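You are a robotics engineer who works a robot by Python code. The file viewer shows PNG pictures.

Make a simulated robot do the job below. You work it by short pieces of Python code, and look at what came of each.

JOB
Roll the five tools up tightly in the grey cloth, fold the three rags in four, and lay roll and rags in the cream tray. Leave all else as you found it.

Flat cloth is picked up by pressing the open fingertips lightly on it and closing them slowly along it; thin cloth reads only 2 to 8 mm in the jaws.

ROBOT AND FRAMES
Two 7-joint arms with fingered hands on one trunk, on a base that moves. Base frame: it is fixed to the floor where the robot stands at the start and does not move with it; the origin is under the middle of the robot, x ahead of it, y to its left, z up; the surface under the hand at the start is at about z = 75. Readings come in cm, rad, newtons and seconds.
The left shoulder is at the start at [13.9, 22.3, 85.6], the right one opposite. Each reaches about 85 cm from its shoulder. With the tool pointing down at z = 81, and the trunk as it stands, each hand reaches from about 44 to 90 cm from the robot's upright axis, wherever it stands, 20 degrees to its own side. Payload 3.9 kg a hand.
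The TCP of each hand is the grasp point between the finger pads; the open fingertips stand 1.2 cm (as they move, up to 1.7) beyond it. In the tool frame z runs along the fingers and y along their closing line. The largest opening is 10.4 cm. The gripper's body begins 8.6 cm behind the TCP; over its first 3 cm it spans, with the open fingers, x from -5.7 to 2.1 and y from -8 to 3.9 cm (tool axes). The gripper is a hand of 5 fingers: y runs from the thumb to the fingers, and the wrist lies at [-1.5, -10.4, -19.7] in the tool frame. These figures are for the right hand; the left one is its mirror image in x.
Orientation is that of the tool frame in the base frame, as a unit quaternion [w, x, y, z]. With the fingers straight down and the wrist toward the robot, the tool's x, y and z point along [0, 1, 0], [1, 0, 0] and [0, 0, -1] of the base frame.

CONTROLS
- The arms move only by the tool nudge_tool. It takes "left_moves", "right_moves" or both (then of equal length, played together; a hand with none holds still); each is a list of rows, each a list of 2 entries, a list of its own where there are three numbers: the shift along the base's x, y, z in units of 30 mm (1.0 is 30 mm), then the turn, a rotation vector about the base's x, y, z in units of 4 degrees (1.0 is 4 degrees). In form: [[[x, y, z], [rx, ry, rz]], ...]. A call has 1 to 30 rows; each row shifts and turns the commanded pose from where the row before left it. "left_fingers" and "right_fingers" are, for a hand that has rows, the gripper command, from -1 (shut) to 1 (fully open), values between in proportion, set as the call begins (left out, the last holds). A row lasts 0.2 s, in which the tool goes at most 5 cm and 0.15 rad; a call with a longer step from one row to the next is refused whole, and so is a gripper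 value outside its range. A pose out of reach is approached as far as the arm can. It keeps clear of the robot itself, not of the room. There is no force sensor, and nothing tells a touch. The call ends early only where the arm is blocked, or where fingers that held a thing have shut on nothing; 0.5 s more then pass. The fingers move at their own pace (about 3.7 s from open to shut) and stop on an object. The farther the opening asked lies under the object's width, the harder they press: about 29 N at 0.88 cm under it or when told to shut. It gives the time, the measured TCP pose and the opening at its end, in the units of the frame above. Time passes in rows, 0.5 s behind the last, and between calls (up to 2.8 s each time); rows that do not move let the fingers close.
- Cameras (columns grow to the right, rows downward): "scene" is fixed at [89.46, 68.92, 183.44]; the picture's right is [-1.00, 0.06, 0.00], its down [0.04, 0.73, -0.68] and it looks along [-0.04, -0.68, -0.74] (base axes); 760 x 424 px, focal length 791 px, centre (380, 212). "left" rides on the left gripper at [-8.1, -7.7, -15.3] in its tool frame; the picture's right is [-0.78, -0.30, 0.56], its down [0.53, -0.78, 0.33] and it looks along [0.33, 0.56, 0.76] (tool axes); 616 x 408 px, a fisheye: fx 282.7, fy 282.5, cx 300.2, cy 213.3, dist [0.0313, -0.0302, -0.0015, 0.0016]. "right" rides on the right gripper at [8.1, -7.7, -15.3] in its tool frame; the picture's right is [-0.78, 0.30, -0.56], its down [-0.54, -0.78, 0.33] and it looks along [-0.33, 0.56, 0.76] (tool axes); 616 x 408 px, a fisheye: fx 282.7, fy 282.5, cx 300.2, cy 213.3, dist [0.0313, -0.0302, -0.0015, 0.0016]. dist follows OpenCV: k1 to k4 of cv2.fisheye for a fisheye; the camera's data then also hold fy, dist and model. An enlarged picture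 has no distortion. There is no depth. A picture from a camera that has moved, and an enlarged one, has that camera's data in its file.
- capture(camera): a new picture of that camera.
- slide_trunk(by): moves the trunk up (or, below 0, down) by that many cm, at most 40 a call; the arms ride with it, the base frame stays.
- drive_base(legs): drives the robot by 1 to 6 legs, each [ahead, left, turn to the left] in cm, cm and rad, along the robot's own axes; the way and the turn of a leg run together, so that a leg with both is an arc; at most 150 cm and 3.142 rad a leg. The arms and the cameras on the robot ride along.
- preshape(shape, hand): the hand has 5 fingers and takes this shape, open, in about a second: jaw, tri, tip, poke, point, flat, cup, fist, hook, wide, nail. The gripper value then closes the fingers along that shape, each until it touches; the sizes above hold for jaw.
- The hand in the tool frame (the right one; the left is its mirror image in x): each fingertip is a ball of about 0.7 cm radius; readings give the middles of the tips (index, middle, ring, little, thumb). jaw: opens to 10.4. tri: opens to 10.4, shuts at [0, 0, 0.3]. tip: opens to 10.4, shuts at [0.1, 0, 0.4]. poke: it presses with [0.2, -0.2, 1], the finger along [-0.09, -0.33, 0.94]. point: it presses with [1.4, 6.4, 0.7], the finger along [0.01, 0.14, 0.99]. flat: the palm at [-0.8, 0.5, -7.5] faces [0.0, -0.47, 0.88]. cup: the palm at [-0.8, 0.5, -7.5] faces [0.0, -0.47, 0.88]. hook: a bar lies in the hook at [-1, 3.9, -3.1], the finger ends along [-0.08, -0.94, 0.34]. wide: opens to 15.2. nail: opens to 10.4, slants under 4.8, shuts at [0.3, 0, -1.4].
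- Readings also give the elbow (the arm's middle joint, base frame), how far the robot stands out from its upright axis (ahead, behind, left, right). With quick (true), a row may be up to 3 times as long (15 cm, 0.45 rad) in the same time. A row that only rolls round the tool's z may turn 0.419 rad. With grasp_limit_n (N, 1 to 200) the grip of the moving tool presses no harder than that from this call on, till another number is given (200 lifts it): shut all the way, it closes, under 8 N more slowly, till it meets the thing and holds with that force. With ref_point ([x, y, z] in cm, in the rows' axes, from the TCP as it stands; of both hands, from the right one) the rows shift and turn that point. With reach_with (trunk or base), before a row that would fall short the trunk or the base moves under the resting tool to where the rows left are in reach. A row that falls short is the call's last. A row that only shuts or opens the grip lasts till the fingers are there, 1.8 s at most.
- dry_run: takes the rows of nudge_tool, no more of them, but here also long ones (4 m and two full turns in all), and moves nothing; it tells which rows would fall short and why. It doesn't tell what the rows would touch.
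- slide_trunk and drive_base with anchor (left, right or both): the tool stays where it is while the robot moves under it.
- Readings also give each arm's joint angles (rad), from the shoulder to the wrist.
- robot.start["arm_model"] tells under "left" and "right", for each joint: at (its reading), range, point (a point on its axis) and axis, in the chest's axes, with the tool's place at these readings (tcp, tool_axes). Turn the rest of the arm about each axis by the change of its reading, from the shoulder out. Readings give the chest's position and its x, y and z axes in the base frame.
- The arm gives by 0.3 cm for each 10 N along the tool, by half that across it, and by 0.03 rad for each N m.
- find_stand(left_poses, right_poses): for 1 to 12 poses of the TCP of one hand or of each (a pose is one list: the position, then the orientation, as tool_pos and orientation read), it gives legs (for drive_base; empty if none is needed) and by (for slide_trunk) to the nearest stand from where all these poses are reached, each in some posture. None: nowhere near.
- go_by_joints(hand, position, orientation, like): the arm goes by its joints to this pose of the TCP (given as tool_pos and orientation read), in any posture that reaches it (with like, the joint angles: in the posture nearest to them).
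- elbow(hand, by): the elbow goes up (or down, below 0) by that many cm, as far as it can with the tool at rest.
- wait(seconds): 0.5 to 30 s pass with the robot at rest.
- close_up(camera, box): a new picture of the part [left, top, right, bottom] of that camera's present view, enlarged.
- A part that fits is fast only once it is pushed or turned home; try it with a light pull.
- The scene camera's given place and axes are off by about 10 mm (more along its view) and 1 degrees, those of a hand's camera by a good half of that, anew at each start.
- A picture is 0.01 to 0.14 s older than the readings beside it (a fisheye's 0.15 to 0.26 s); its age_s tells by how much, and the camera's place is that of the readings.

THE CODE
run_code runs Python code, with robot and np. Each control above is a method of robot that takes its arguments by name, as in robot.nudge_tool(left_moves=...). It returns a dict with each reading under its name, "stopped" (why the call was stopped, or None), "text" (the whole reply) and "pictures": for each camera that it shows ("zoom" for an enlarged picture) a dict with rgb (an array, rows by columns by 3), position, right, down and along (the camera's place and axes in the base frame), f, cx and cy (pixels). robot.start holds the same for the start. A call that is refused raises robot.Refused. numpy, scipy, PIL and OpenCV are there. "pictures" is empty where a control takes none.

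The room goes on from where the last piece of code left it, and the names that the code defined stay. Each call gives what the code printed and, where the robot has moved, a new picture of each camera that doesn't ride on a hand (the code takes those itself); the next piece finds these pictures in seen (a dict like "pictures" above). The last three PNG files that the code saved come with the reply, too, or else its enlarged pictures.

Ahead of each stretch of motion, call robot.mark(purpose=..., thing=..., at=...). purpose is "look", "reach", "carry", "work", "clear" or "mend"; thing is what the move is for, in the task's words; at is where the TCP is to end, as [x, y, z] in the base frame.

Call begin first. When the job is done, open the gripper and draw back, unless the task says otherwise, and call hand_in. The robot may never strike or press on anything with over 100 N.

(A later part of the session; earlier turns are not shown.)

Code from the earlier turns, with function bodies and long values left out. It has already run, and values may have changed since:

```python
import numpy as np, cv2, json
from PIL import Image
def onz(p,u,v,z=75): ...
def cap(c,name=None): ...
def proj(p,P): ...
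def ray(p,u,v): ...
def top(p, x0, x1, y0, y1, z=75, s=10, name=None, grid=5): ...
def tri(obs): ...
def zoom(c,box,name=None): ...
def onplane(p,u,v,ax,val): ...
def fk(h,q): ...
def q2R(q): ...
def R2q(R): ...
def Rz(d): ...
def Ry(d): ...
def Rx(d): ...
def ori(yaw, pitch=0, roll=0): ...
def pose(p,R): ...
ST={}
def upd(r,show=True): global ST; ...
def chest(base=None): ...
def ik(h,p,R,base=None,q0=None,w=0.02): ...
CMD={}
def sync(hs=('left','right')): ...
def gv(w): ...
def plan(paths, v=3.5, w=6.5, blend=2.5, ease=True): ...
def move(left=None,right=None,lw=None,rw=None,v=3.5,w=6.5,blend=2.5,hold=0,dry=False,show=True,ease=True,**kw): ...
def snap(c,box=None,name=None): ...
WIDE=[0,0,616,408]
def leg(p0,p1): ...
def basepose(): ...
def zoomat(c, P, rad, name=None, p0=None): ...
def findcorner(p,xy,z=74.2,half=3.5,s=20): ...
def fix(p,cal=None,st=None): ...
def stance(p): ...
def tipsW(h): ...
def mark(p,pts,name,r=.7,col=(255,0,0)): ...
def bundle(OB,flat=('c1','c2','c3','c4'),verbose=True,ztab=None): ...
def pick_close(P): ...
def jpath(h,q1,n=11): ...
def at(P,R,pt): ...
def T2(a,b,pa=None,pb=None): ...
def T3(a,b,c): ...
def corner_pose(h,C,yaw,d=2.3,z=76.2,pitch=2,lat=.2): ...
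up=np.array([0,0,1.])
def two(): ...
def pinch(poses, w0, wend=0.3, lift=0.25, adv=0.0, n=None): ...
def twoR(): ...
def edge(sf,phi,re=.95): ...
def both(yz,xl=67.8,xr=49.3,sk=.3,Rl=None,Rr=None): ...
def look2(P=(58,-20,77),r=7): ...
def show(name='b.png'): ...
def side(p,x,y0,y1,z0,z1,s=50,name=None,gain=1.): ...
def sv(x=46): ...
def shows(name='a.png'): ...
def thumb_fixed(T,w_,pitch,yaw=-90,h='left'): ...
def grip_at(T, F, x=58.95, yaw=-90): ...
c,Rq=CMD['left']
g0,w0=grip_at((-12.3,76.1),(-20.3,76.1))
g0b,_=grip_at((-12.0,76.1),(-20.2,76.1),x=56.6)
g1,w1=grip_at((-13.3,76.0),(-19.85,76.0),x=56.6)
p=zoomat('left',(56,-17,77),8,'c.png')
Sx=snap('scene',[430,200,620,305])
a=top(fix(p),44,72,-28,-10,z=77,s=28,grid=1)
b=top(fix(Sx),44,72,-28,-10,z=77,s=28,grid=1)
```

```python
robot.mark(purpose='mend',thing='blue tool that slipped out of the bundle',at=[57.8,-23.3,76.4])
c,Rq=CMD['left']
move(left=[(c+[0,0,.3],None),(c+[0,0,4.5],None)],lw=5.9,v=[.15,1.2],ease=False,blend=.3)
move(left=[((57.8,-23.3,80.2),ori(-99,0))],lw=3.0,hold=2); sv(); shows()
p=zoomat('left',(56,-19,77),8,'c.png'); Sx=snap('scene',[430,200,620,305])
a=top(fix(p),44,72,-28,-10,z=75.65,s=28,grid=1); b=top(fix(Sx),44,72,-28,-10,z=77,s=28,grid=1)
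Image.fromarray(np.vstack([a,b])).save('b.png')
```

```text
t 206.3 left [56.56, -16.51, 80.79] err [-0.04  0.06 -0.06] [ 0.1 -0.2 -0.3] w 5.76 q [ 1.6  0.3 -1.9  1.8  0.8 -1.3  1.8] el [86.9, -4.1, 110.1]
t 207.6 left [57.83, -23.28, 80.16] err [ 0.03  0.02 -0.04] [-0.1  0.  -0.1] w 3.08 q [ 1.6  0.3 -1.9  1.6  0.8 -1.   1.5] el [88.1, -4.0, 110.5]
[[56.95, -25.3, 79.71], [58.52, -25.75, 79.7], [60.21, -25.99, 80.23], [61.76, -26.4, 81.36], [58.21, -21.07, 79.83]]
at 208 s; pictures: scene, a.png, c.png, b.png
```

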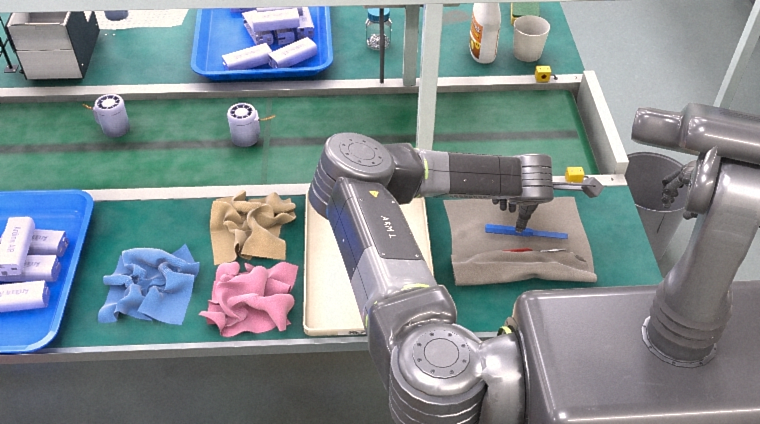

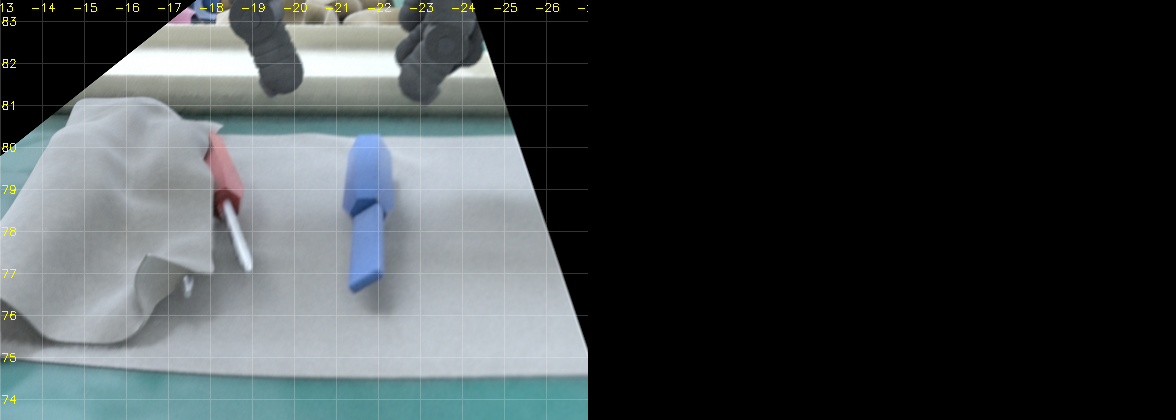

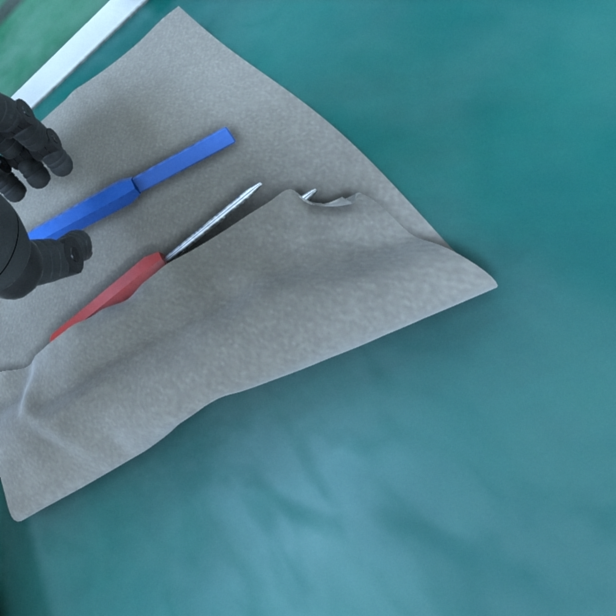

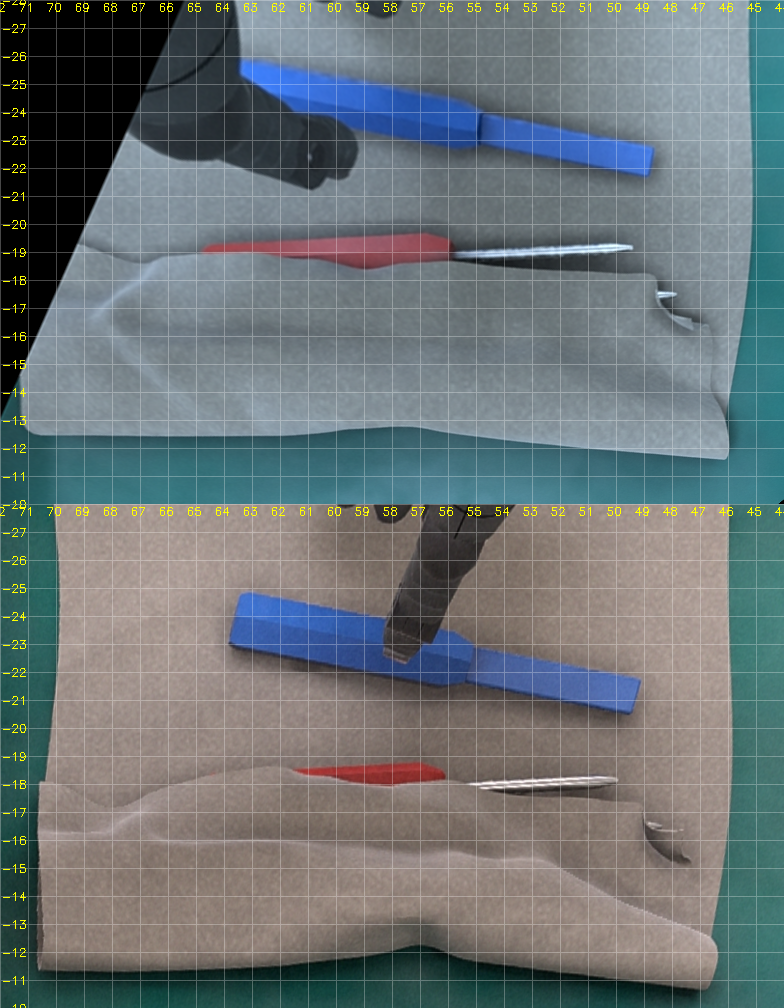

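```python
move(left=[((57.8,-23.95,78.5),ori(-100,0)),((57.8,-23.95,76.38),ori(-100,0))],v=1.2,blend=.5)
move(left=[(None,None)],lw=0,grasp_limit_n=10); print(ST['left_fingertips'])
robot.mark(purpose='carry',thing='blue tool',at=[58.4,-17.8,78.3])
move(left=[((57.8,-23.8,80),None),((58.4,-17.9,80.2),ori(-94,-8))],v=[1.5,2],blend=1); sv(); shows()
p=zoomat('left',(55,-18,77),7,'c.png'); Sx=snap('scene',[430,200,620,305])
a=top(fix(p),44,72,-28,-10,z=79.5,s=28,grid=1); b=top(fix(p),44,72,-28,-10,z=75.9,s=28,grid=1)
Image.fromarray(np.vstack([a,b])).save('b.png')
```

```text
t 209.1 left [57.82, -23.93, 76.24] err [ 0.02  0.02 -0.14] [-0.  -0.1  0.1] w 3.14 q [ 1.5  0.3 -1.9  1.5  0.8 -1.   1.5] el [87.4, -3.9, 107.9]
t 211.0 left [57.77, -23.94, 76.3] err [-0.03  0.01 -0.08] [-0.  -0.1  0. ] w 1.04 q [ 1.5  0.3 -1.9  1.5  0.8 -1.   1.5] el [87.3, -3.9, 107.9]
[[-0.64, 1.13, 0.44], [1.03, 0.98, 0.33], [2.87, 0.7, 0.02], [4.29, 0.61, -1.16], [-0.12, -1.73, 0.33]]
t 212.8 left [58.35, -17.84, 80.12] err [-0.05  0.06 -0.08] [ 0.  -0.1 -0.1] w 1.03 q [ 1.6  0.3 -1.9  1.7  1.  -1.2  1.5] el [88.6, -3.8, 111.0]
[[57.64, -18.85, 79.53], [59.31, -18.84, 79.66], [61.16, -18.74, 80.01], [62.57, -18.87, 81.22], [58.36, -16.08, 80.03]]
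at 213 s; pictures: scene, a.png, c.png, b.png
```

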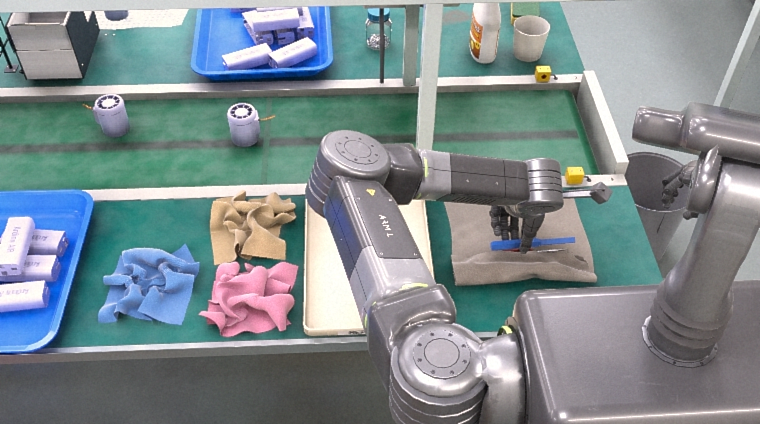

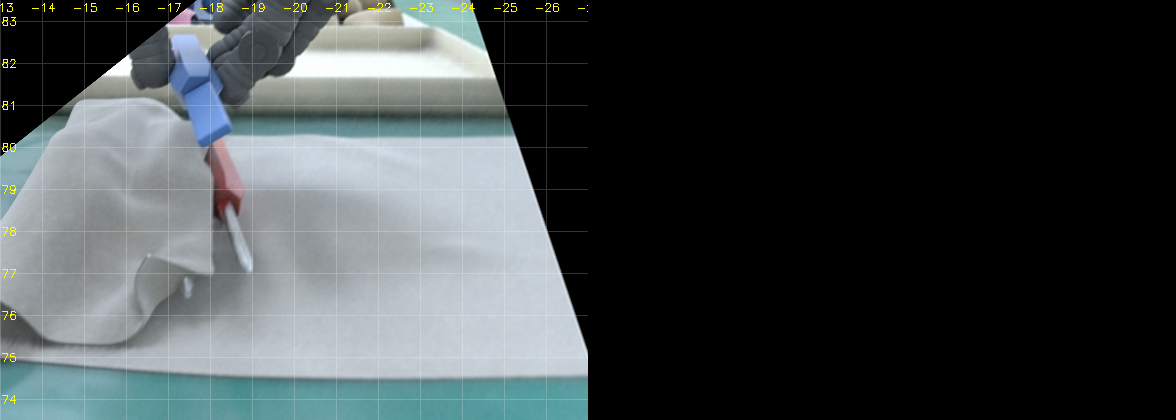

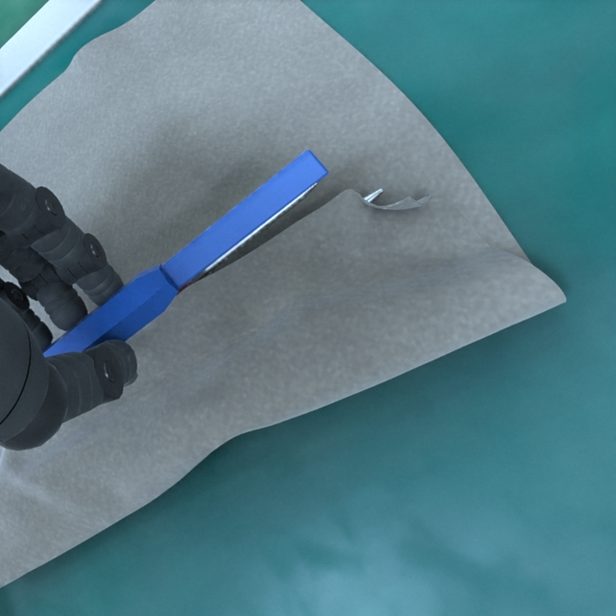

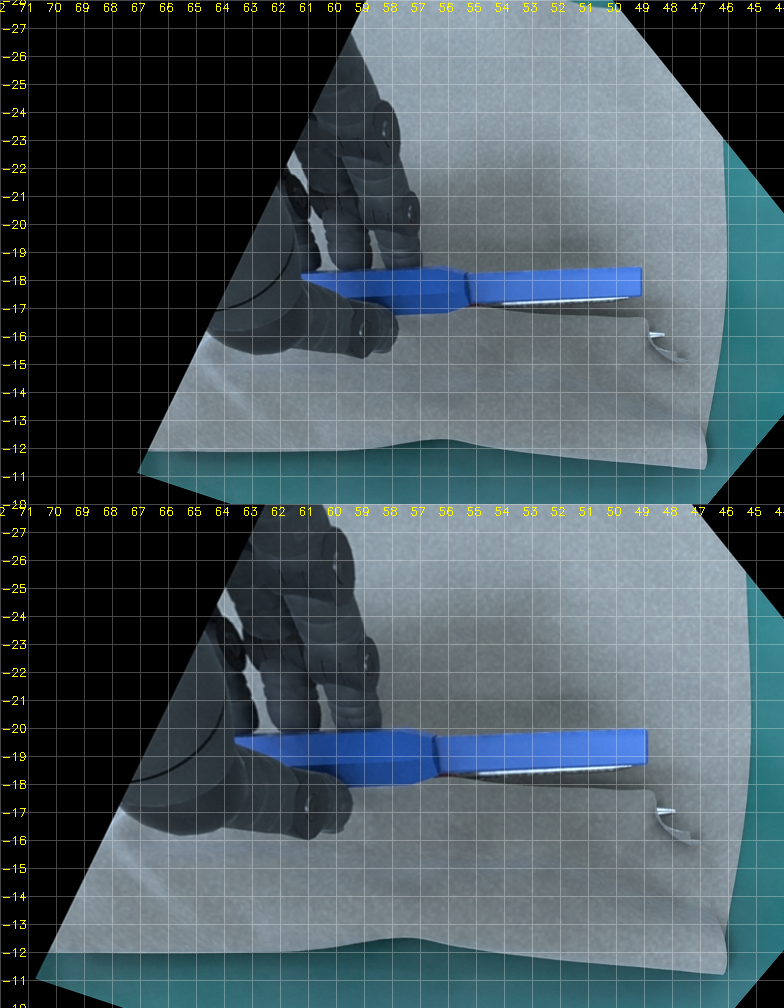

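```python
move(left=[((58.4,-18.15,78.3),None)],v=.6); sv()
robot.mark(purpose='clear',thing='blue tool',at=[58.4,-18,81.5])
move(left=[(None,None)],lw=2.0,hold=1); sv()
move(left=[((58.4,-18.1,81.5),None)],v=1); sv(); shows()
p=zoomat('left',(56,-17,77),8,'c.png'); Sx=snap('scene',[430,200,620,305])
a=top(fix(p),44,72,-28,-10,z=77,s=28,grid=1); b=top(fix(Sx),44,72,-28,-10,z=77,s=28,grid=1)
Image.fromarray(np.vstack([a,b])).save('b.png')
```

```text
t 214.1 left [58.39, -18.16, 78.2] err [-0.01 -0.01 -0.1 ] [ 0.  -0.1 -0.1] w 1.03 q [ 1.6  0.3 -1.9  1.7  0.9 -1.2  1.5] el [88.3, -3.8, 109.7]
[[57.68, -19.17, 77.61], [59.35, -19.16, 77.74], [61.2, -19.06, 78.09], [62.61, -19.19, 79.3], [58.4, -16.4, 78.11]]
t 215.5 left [58.38, -18.15, 78.23] err [-0.02  0.   -0.07] [ 0.  -0.  -0.3] w 1.8 q [ 1.6  0.3 -1.9  1.7  0.9 -1.2  1.5] el [88.3, -3.8, 109.8]
[[57.68, -19.88, 77.53], [59.36, -19.79, 77.58], [60.91, -19.98, 78.03], [62.37, -20.5, 79.1], [58.54, -16.34, 78.14]]
t 217.0 left [58.37, -18.05, 81.37] err [-0.03  0.05 -0.13] [ 0.  -0.  -0.3] w 1.79 q [ 1.7  0.3 -1.9  1.7  1.  -1.2  1.5] el [88.7, -3.8, 111.8]
[[57.62, -19.7, 80.61], [59.35, -19.69, 80.72], [60.9, -19.88, 81.17], [62.36, -20.55, 82.29], [58.53, -16.24, 81.28]]
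at 217 s; pictures: scene, a.png, c.png, b.png
```

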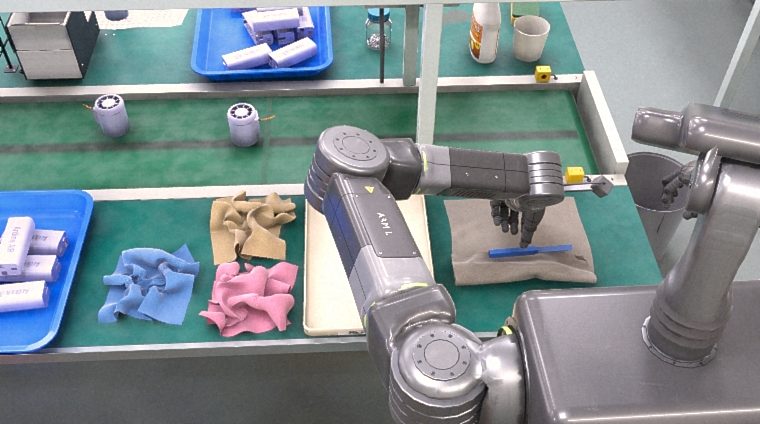

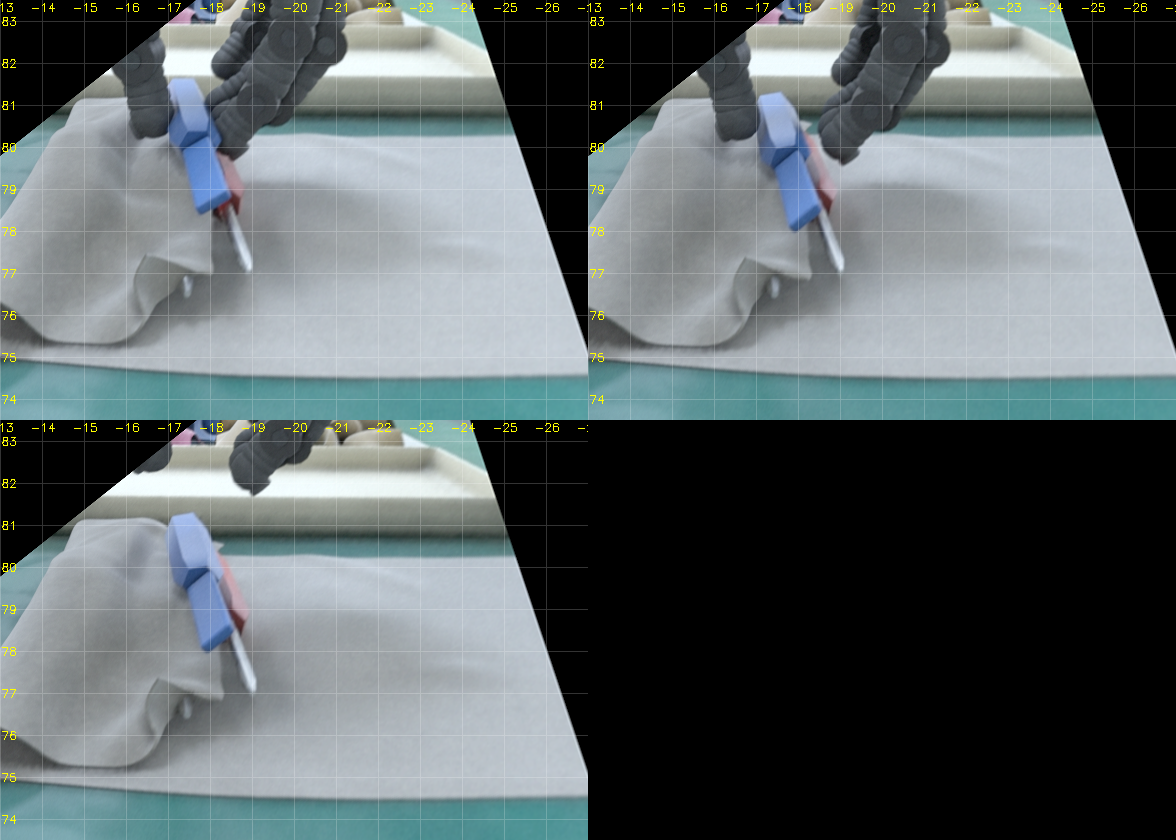

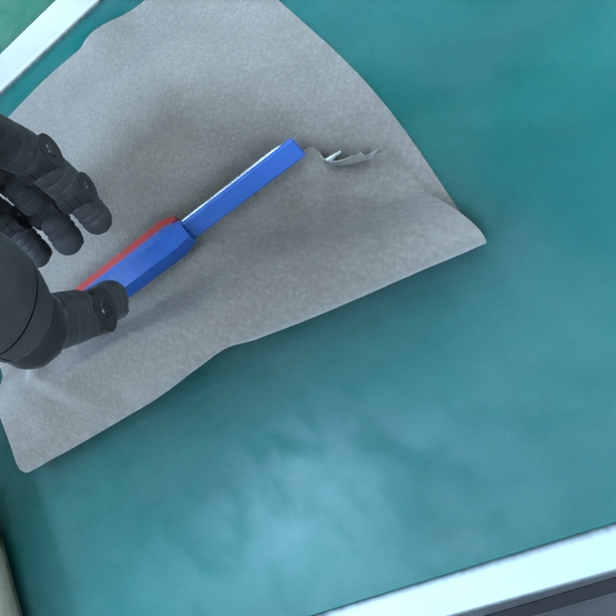

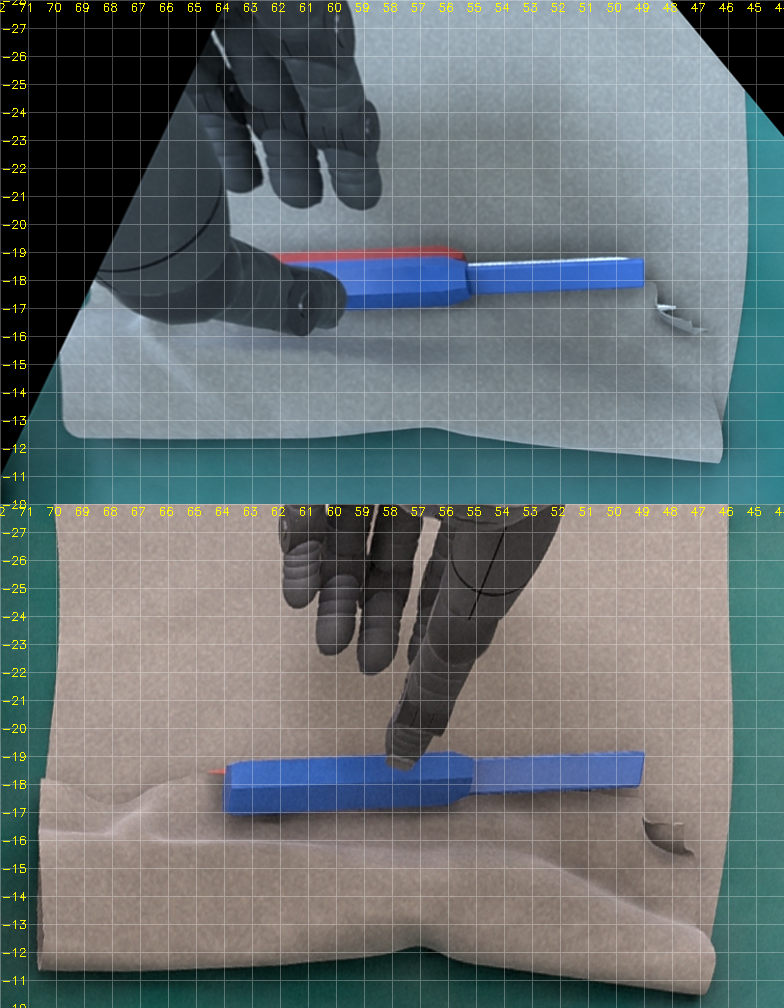

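```python
robot.mark(purpose='reach',thing='far edge of the grey cloth',at=[66.2,-30.3,76.1])
RL=ori(-113,2); RR=ori(-67,2); PL=np.array([66.2,-30.3,76.08]); PR=np.array([49.4,-29.8,76.08])
lp=[((64,-24,82),ori(-105,0)),((66.2,-29,81),RL),(PL+1.8*up,RL)]; rp=[((27,-27,83),ori(-50,8)),((46,-28,83),RR),(PR+1.8*up,RR)]
move(left=lp,right=rp,dry=True); move(left=lp,right=rp,lw=4.1,rw=4.1,v=[3.5,3.5,2])
a=zoomat('left',PL-up,6); b=zoomat('right',PR-up,6)
Image.fromarray(np.hstack([top(fix(a),60,76,-39,-23,z=75,s=36,grid=1),top(fix(b),41,57,-39,-23,z=75,s=36,grid=1)])).save('a.png')
Image.fromarray(np.hstack([a['rgb'],b['rgb']])).save('b.png')
print(tipsW('left').round(2),tipsW('right').round(2))
```

```text
dry 12 every row is in reach
left fingertips at the last pose, as now bent (base frame): [[64.9, -31.7, 77.3], [66.5, -32.3, 77.4], [68.0, -32.9, 77.8], [69.2, -33.7, 79.0], [66.8, -28.6, 77.4]]
right fingertips at the last pose, as now bent (base frame): [[50.8, -31.4, 77.6], [49.2, -32.1, 77.6], [47.7, -32.9, 78.0], [46.3, -33.5, 79.2], [48.6, -27.9, 77.5]]
t 221.0 left [66.17, -30.33, 77.72] err [-0.03 -0.03 -0.16] [-0.  -0.2  0.2] w 3.81 q [ 1.6  0.4 -2.   1.4  1.  -0.6  0.9] el [92.9, -2.3, 109.4]
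t 221.0 right [49.42, -29.84, 77.96] err [ 0.02 -0.04  0.08] [-0.1 -0.2  0.1] w 4.03 q [ 1.6  0.5 -2.   1.4  1.  -0.6  0.9] el [22.7, -1.8, 109.8]
[[ 64.62 -32.59  77.31]
 [ 66.11 -33.39  77.37]
 [ 67.52 -33.98  77.86]
 [ 68.89 -34.64  79.  ]
 [ 67.27 -27.77  77.29]] [[ 51.12 -32.26  77.74]
 [ 49.5  -32.85  77.71]
 [ 47.95 -33.49  78.06]
 [ 46.63 -34.27  79.25]
 [ 48.28 -27.27  77.51]]
at 221 s; pictures: scene, a.png, b.png
```

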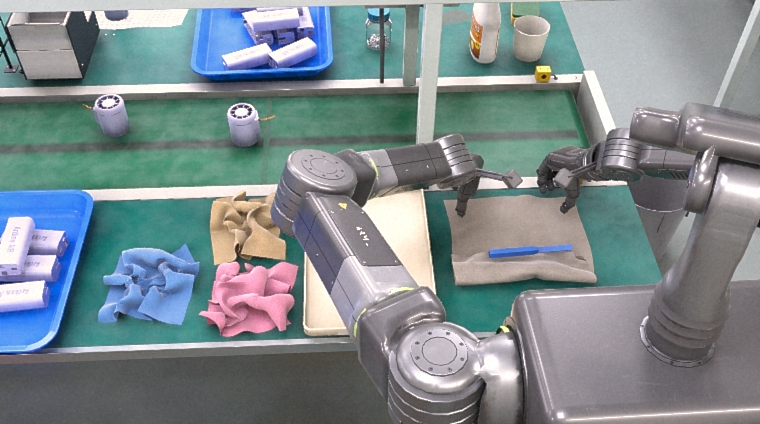

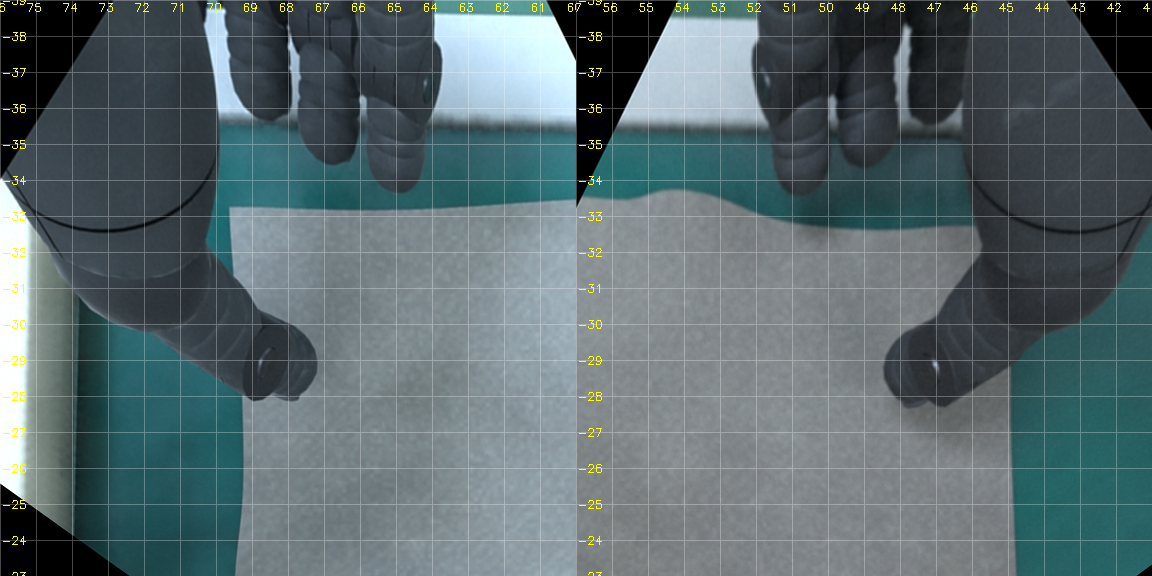

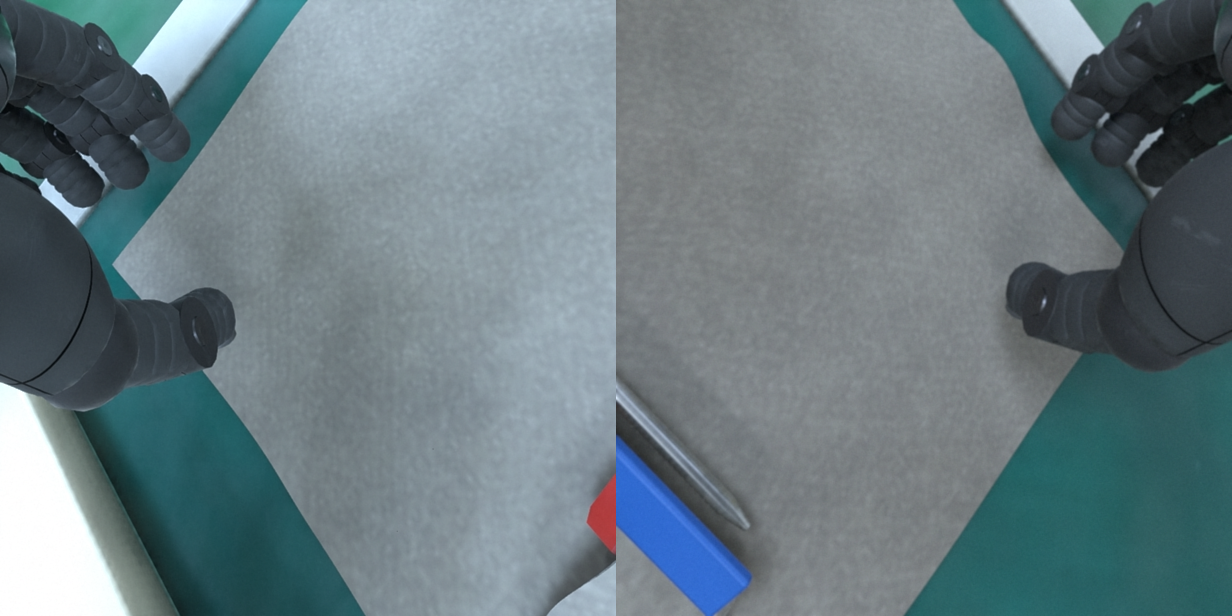

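```python
print({k:v for k,v in ST.items() if k not in ('text','pictures')})
print(CMD)
p=snap('scene',None,'s.png')
```

```text
{'stopped': None, 'time_s': 221.0, 'left_tool_pos': [66.17, -30.33, 77.72], 'left_orientation': [0.017, 0.98, -0.198, -0.002], 'left_grip_width': 3.81, 'left_shape': 'jaw', 'left_fingertips': [[-0.55, 2.67, 0.5], [1.13, 2.83, 0.45], [2.66, 2.84, -0.04], [4.18, 2.96, -1.17], [0.02, -2.8, 0.33]], 'left_joint angles': [1.583, 0.443, -1.951, 1.367, 1.011, -0.632, 0.918], 'left_elbow': [92.9, -2.3, 109.4], 'right_tool_pos': [49.42, -29.84, 77.96], 'right_orientation': [0.018, 0.98, 0.2, 0.005], 'right_grip_width': 4.03, 'right_shape': 'jaw', 'right_fingertips': [[0.62, 2.88, 0.33], [-1.11, 2.79, 0.35], [-2.78, 2.78, 0.0], [-4.3, 3.03, -1.19], [-0.04, -2.83, 0.34]], 'right_joint angles': [1.595, 0.469, -1.963, 1.395, 1.014, -0.616, 0.913], 'right_elbow': [22.7, -1.8, 109.8], 'trunk travel left (down, up)': [-24.1, 15.0], 'robot x, y, heading': [58.07, 31.04, -1.574], 'stands out': [68.0, 40.0, 42.0, 43.0], 'chest position': [58.3, 31.74, 112.57], 'chest axes': [[-0.0037, -0.9964, -0.0848], [1.0, -0.0037, 0.0001], [-0.0004, -0.0848, 0.9964]], 'arm_model': {'left': {'at': [2.58169, 0.51592, -1.40045, 1.65946, 1.47917, -1.69227, 1.13045], 'range': [[-1.15192, 2.96706], [-0.40143, 2.56563], [-2.56563, 2.56563], [0.03491, 2.51327], [-2.86234, 2.86234], [-2.00713, 2.00713], [-3.00197, 3.00197]], 'point': [[3.75, 15.43, -0.03], [3.76, 22.39, -0.04], [8.28, 27.24, 7.21], [19.06, 36.85, 25.14], [20.69, 28.99, 30.92], [22.17, 10.54, 39.87], [27.14, 10.54, 37.53]], 'axis': [[-0.0004, -1.0, 0.0008], [-0.8487, 0.0008, 0.5288], [-0.4602, -0.4937, -0.7379], [0.8806, -0.1482, -0.4501], [-0.0717, 0.8972, -0.4357], [-0.3858, -0.4277, -0.8174], [-0.9043, 0.0, 0.4268]],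 'slides': [False, False, False, False, False, False, False], 'tcp': [40.59, 9.04, 27.28], 'tool_axes': [[-0.0007, 1.0, -0.0014], [0.8851, 0.0013, 0.4654], [0.4654, -0.001, -0.8851]]}, 'right': {'at': [1.19381, 2.23873, 0.02653, 2.2993, 2.15775, -1.21702, 0.60685], 'range': [[-1.15192, 2.96706], [-0.40143, 2.56563], [-2.56563, 2.56563], [0.03491, 2.51327], [-2.86234, 2.86234], [-2.00713, 2.00713], [-3.00197, 3.00197]], 'point': [[3.74, -15.27, -0.01], [3.74, -22.22, 0.0], [-1.93, -29.94, 2.23], [-14.47, -47.89, 9.31], [-8.65, -43.86, 16.21], [4.55, -32.86, 27.5], [9.53, -32.86, 25.15]], 'axis': [[-0.0004, -1.0, 0.0008], [-0.3655, -0.0006, -0.9308], [-0.5769, -0.7846, 0.2271], [-0.7399, 0.6197, 0.2616], [0.6422, 0.5352, 0.5487], [0.2433, -0.8212, 0.5162], [0.9044, -0.0003, -0.4267]], 'slides': [False, False, False, False, False, False, False], 'tcp': [22.98, -31.37, 14.9], 'tool_axes': [[0.0001, 1.0, -0.0005], [0.8851, 0.0002, 0.4655], [0.4655, -0.0005, -0.8851]]}}, "left joints allow a turn about the tool's z of": [0.175, -1.92], "right joints allow a turn about the tool's z of": [1.92, -0.175], 'right hand out of reach, approached as far as the arm can': 'row 1'}
{'left': (array([ 66.2 , -30.3 ,  77.88]), array([[ 9.20504853e-01, -3.90493106e-01, -1.36363197e-02],
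       [-3.90731128e-01, -9.19944107e-01, -3.21251561e-02],
       [-1.73472348e-18,  3.48994967e-02, -9.99390827e-01]])), 'right': (array([ 49.4 , -29.8 ,  77.88]), array([[ 9.20504853e-01,  3.90493106e-01,  1.36363197e-02],
       [ 3.90731128e-01, -9.19944107e-01, -3.21251561e-02],
       [ 1.73472348e-18,  3.48994967e-02, -9.99390827e-01]]))}
at 221 s; pictures: s.png
```

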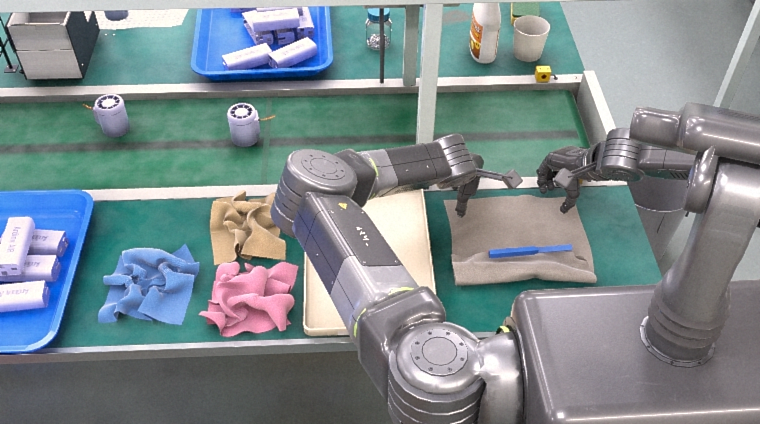

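```python
p=snap('scene',[430,150,610,300],'s.png')
pl=snap('left',WIDE,'l.png'); pr=snap('right',WIDE,'r.png')
print(WIDE)
```

```text
[0, 0, 616, 408]
at 221 s; pictures: s.png, l.png, r.png
```

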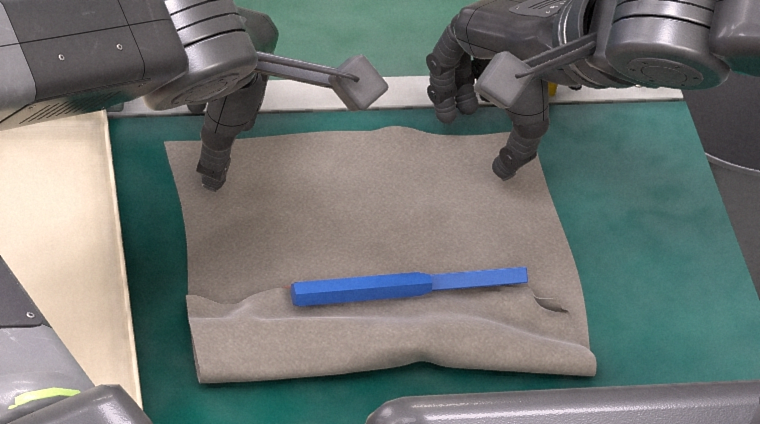

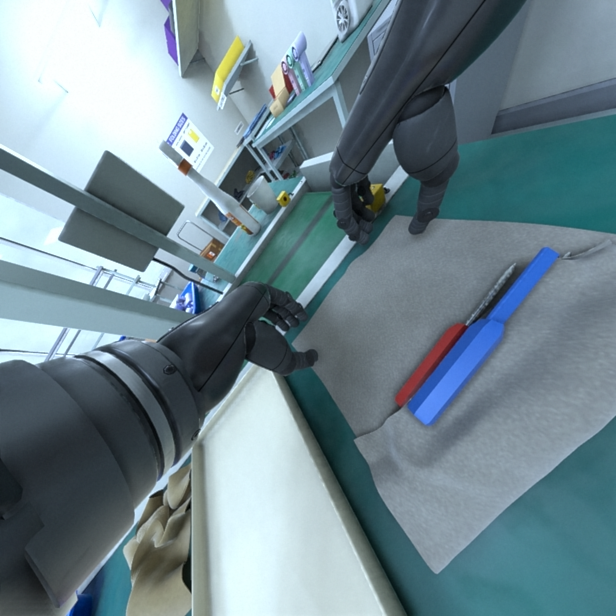

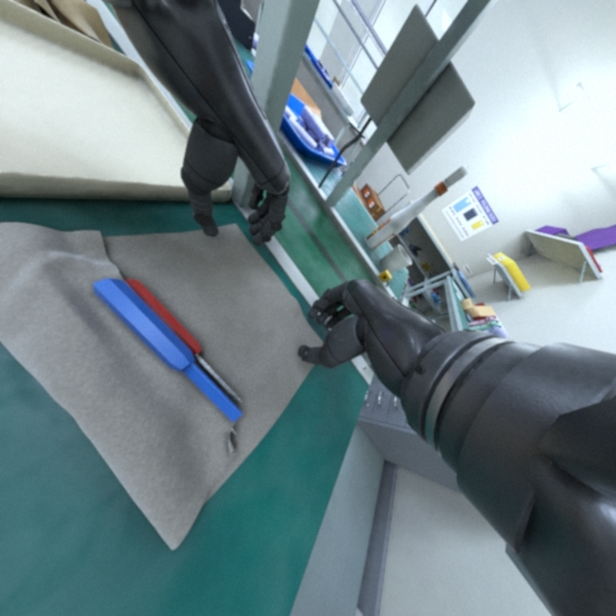

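```python
PL=np.array([66.2,-29.8,76.08]); PR=np.array([49.4,-29.35,76.08])
robot.mark(purpose='reach',thing='grey cloth',at=PL.tolist())
move(left=[(PL,RL)],right=[(PR,RR)],v=1.0,hold=1,grasp_limit_n=12)
print(tipsW('left').round(2)); print(tipsW('right').round(2))
pinch({'left':0,'right':0},4.0,adv=-1.8)
robot.mark(purpose='work',thing='grey cloth',at=(CMD['left'][0]+[0,1,2.2]).tolist())
move(left=[(CMD['left'][0]+[0.2,1.0,2.2],None)],right=[(CMD['right'][0]+[-.2,1.0,2.2],None)],v=1.0)
p=snap('scene',[430,150,610,300],'s.png')
pl=zoomat('left',ST['right_tool_pos'],7,'l.png'); pr=zoomat('right',ST['left_tool_pos'],7,'r.png')
```

```text
t 221.8 left [66.16, -29.76, 76.32] err [-0.04  0.04  0.24] [ 0.  -0.1  0.2] w 3.84 q [ 1.6  0.4 -1.9  1.4  1.  -0.6  0.9] el [92.9, -2.2, 108.5]
t 221.8 right [49.45, -29.36, 76.33] err [ 0.05 -0.01  0.25] [-0.1 -0.2  0.1] w 4.05 q [ 1.6  0.5 -2.   1.4  1.  -0.6  1. ] el [23.0, -1.79, 109.0]
[[ 64.54 -32.13  75.93]
 [ 66.1  -32.82  75.97]
 [ 67.51 -33.41  76.46]
 [ 68.88 -34.07  77.6 ]
 [ 67.33 -27.19  75.85]]
[[ 51.15 -31.78  76.11]
 [ 49.53 -32.37  76.08]
 [ 47.98 -33.01  76.43]
 [ 46.66 -33.79  77.62]
 [ 48.31 -26.79  75.88]]
left [66.8, -28.14, 76.27] 0.36 [[-0.61, 0.74, 0.43], [1.1, 0.92, 0.41], [2.75, 0.89, 0.04], [4.3, 1.06, -1.18], [-0.05, -0.96, 0.34]] None
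right [48.67, -27.67, 76.36] 0.25 [[0.63, 0.92, 0.44], [-1.04, 0.7, 0.37], [-2.84, 0.92, -0.08], [-4.29, 1.16, -1.12], [0.02, -0.98, 0.26]] None
t 225.0 left [67.13, -27.12, 78.35] err [ 0.03  0.02 -0.18] [ 0.  -0.1  0.2] w 0.32 q [ 1.6  0.5 -1.9  1.5  0.9 -0.7  1. ] el [95.6, -1.1, 109.8]
t 225.0 right [48.54, -26.72, 78.61] err [ 0.04 -0.03  0.08] [-0.1 -0.2  0.1] w 0.18 q [ 1.6  0.6 -2.   1.6  0.9 -0.7  1. ] el [20.2, -0.6, 110.2]
at 225 s; pictures: scene, s.png, l.png, r.png
```

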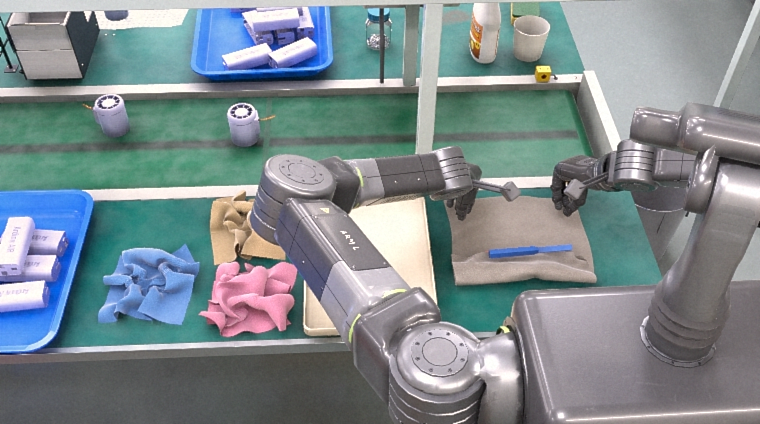

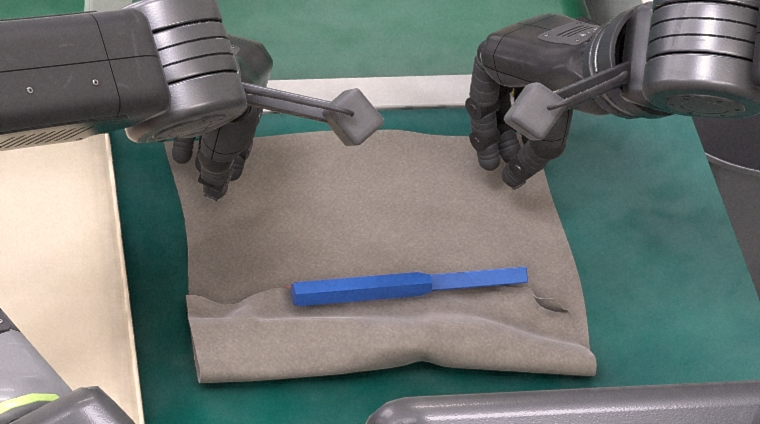

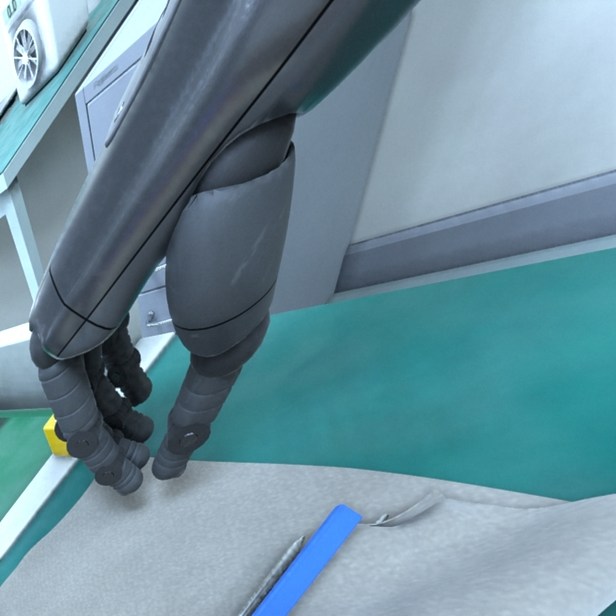

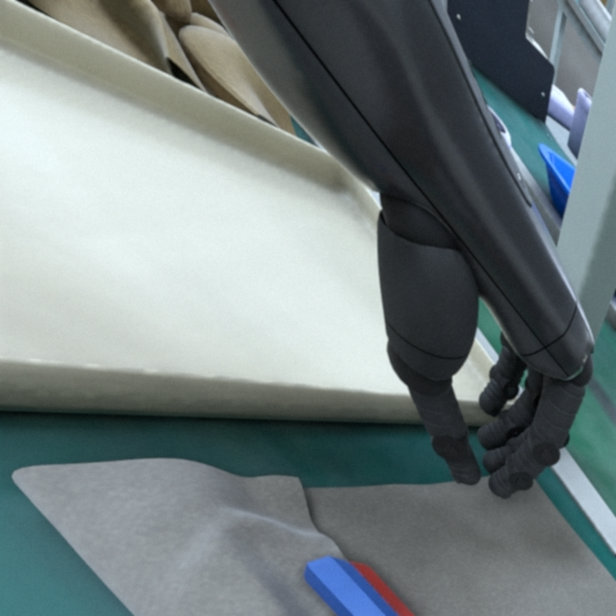

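```python
p=snap('scene',[430,170,610,300],None)
top(fix(p),40,76,-38,-8,75.05,22,'t.png',grid=2)
pl=zoomat('left',[49,-31,75],6,None); top(fix(pl),42,58,-37,-24,75.05,36,'l.png',grid=1)
pr=zoomat('right',[66,-31,75],6,None); top(fix(pr),58,74,-37,-24,75.05,36,'r.png',grid=1)
```

```text
at 225 s; pictures: t.png, l.png, r.png
```

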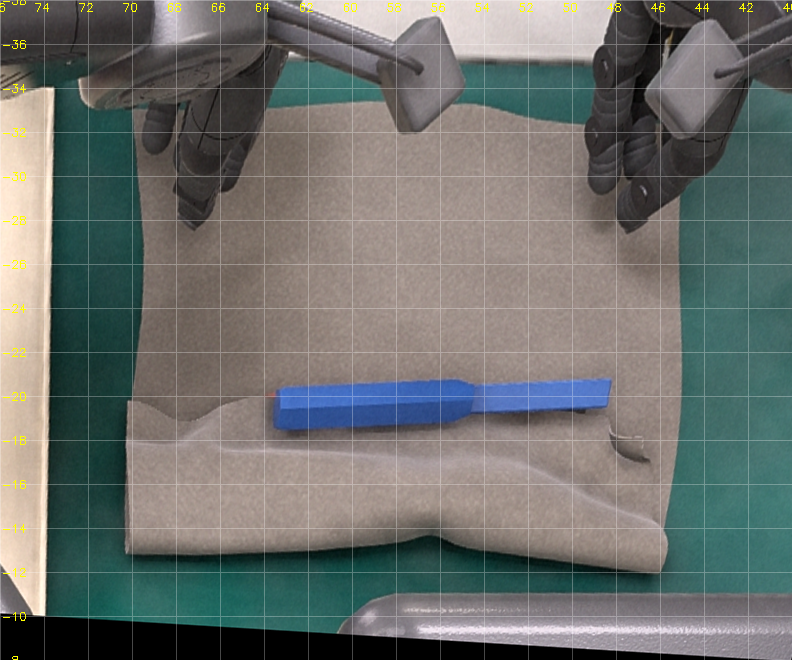

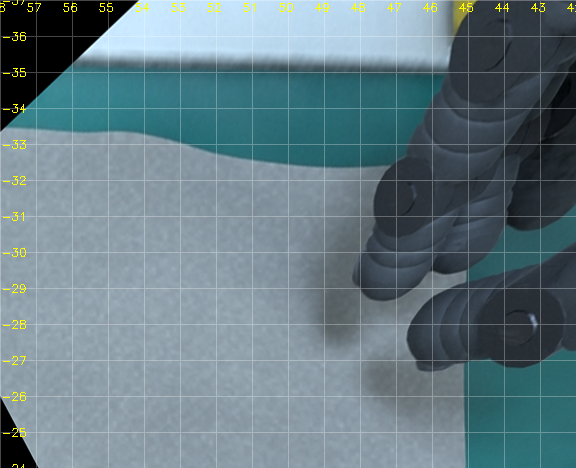

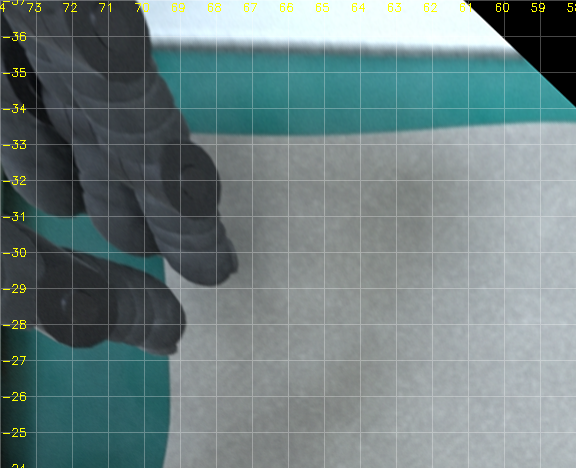

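```python
RL=ori(-113,-.3); RR=ori(-67,-.6)
PL=np.array([66.2,-29.55,76.03]); PR=np.array([49.4,-28.85,76.03])
robot.mark(purpose='mend',thing='grey cloth',at=PL.tolist())
move(left=[(PL+[0,0,1.3],RL)],right=[(PR+[0,0,1.3],RR)],lw=4.1,rw=4.1,v=.6,hold=2)
move(left=[(PL,RL)],right=[(PR,RR)],v=.8,hold=1)
print(tipsW('left').round(2)); print(tipsW('right').round(2))
p=snap('scene',[430,150,610,300],'s.png')
pl=zoomat('left',ST['right_tool_pos'],5,'l.png'); pr=zoomat('right',ST['left_tool_pos'],5,'r.png')
```

```text
t 226.7 left [66.16, -29.54, 77.24] err [-0.04  0.01 -0.09] [-0.3 -0.1  0.2] w 4.05 q [ 1.6  0.4 -2.   1.4  1.  -0.7  0.9] el [92.8, -2.4, 109.3]
t 226.7 right [49.39, -28.84, 77.35] err [-0.01  0.01  0.02] [ 0.  -0.2  0.1] w 3.92 q [ 1.6  0.5 -2.   1.4  1.1 -0.6  0.9] el [23.0, -1.9, 110.1]
t 227.8 left [66.13, -29.6, 76.21] err [-0.07 -0.05  0.18] [-0.3 -0.1  0.2] w 4.09 q [ 1.6  0.4 -2.   1.3  1.  -0.6  0.9] el [92.3, -2.5, 108.9]
t 227.8 right [49.42, -28.88, 76.24] err [ 0.02 -0.03  0.21] [-0.2 -0.3 -0. ] w 3.99 q [ 1.6  0.4 -2.   1.4  1.1 -0.6  0.9] el [23.3, -2.0, 109.3]
[[ 64.55 -31.86  75.75]
 [ 66.05 -32.52  75.75]
 [ 67.48 -33.23  76.26]
 [ 69.   -34.02  77.37]
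 [ 67.27 -26.93  75.87]]
[[ 50.98 -31.07  75.83]
 [ 49.47 -31.73  75.75]
 [ 47.92 -32.56  76.23]
 [ 46.65 -33.31  77.49]
 [ 48.26 -26.21  75.96]]
at 228 s; pictures: scene, s.png, l.png, r.png
```

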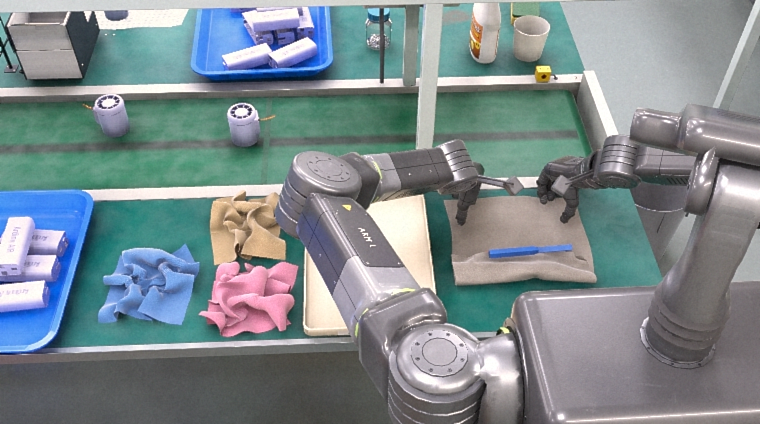

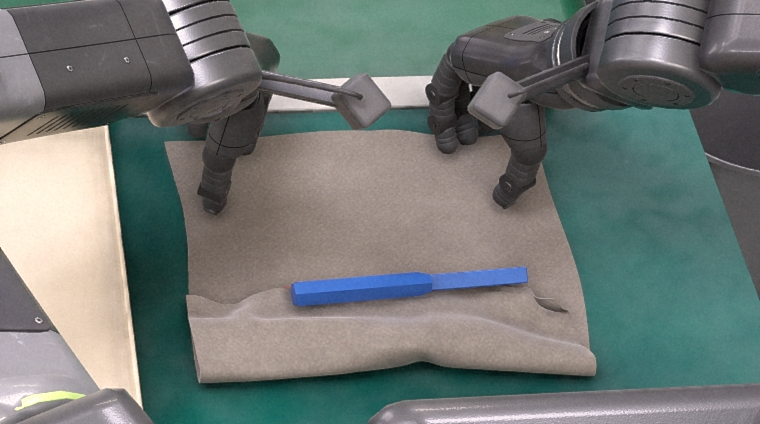

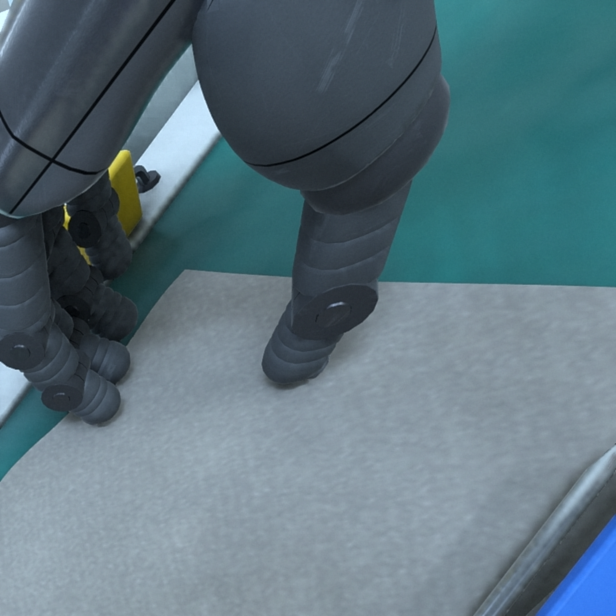

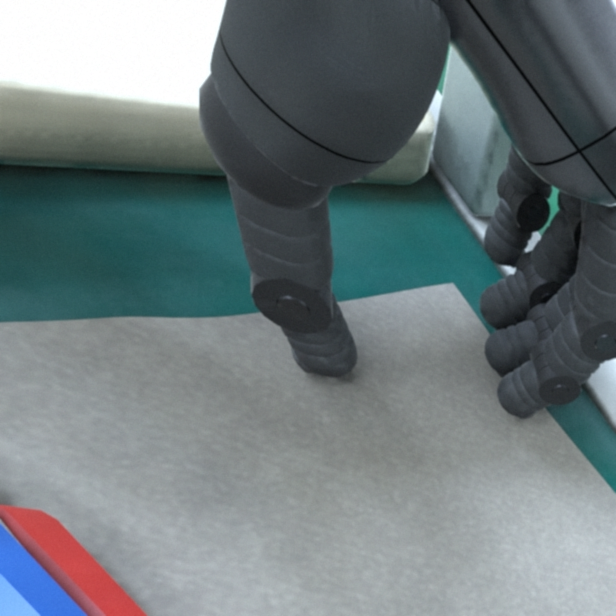

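```python
pinch({'left':0,'right':0},4.05,adv=-1.8)
p=snap('scene',[430,150,610,300],'s.png')
pl=zoomat('left',ST['right_tool_pos'],5,'l.png'); pr=zoomat('right',ST['left_tool_pos'],5,'r.png')
```

```text
left [66.87, -27.86, 76.15] 0.75 [[-0.54, 1.71, 0.28], [1.03, 0.3, 0.28], [2.7, 0.88, 0.02], [4.18, 1.09, -1.2], [-0.23, 0.28, -0.22]] None
right [48.7, -27.24, 76.31] 0.62 [[0.6, 1.02, 0.33], [-1.08, 0.72, 0.32], [-2.74, 0.56, 0.01], [-4.2, 0.81, -1.22], [0.08, -0.19, 0.01]] None
at 230 s; pictures: scene, s.png, l.png, r.png
```

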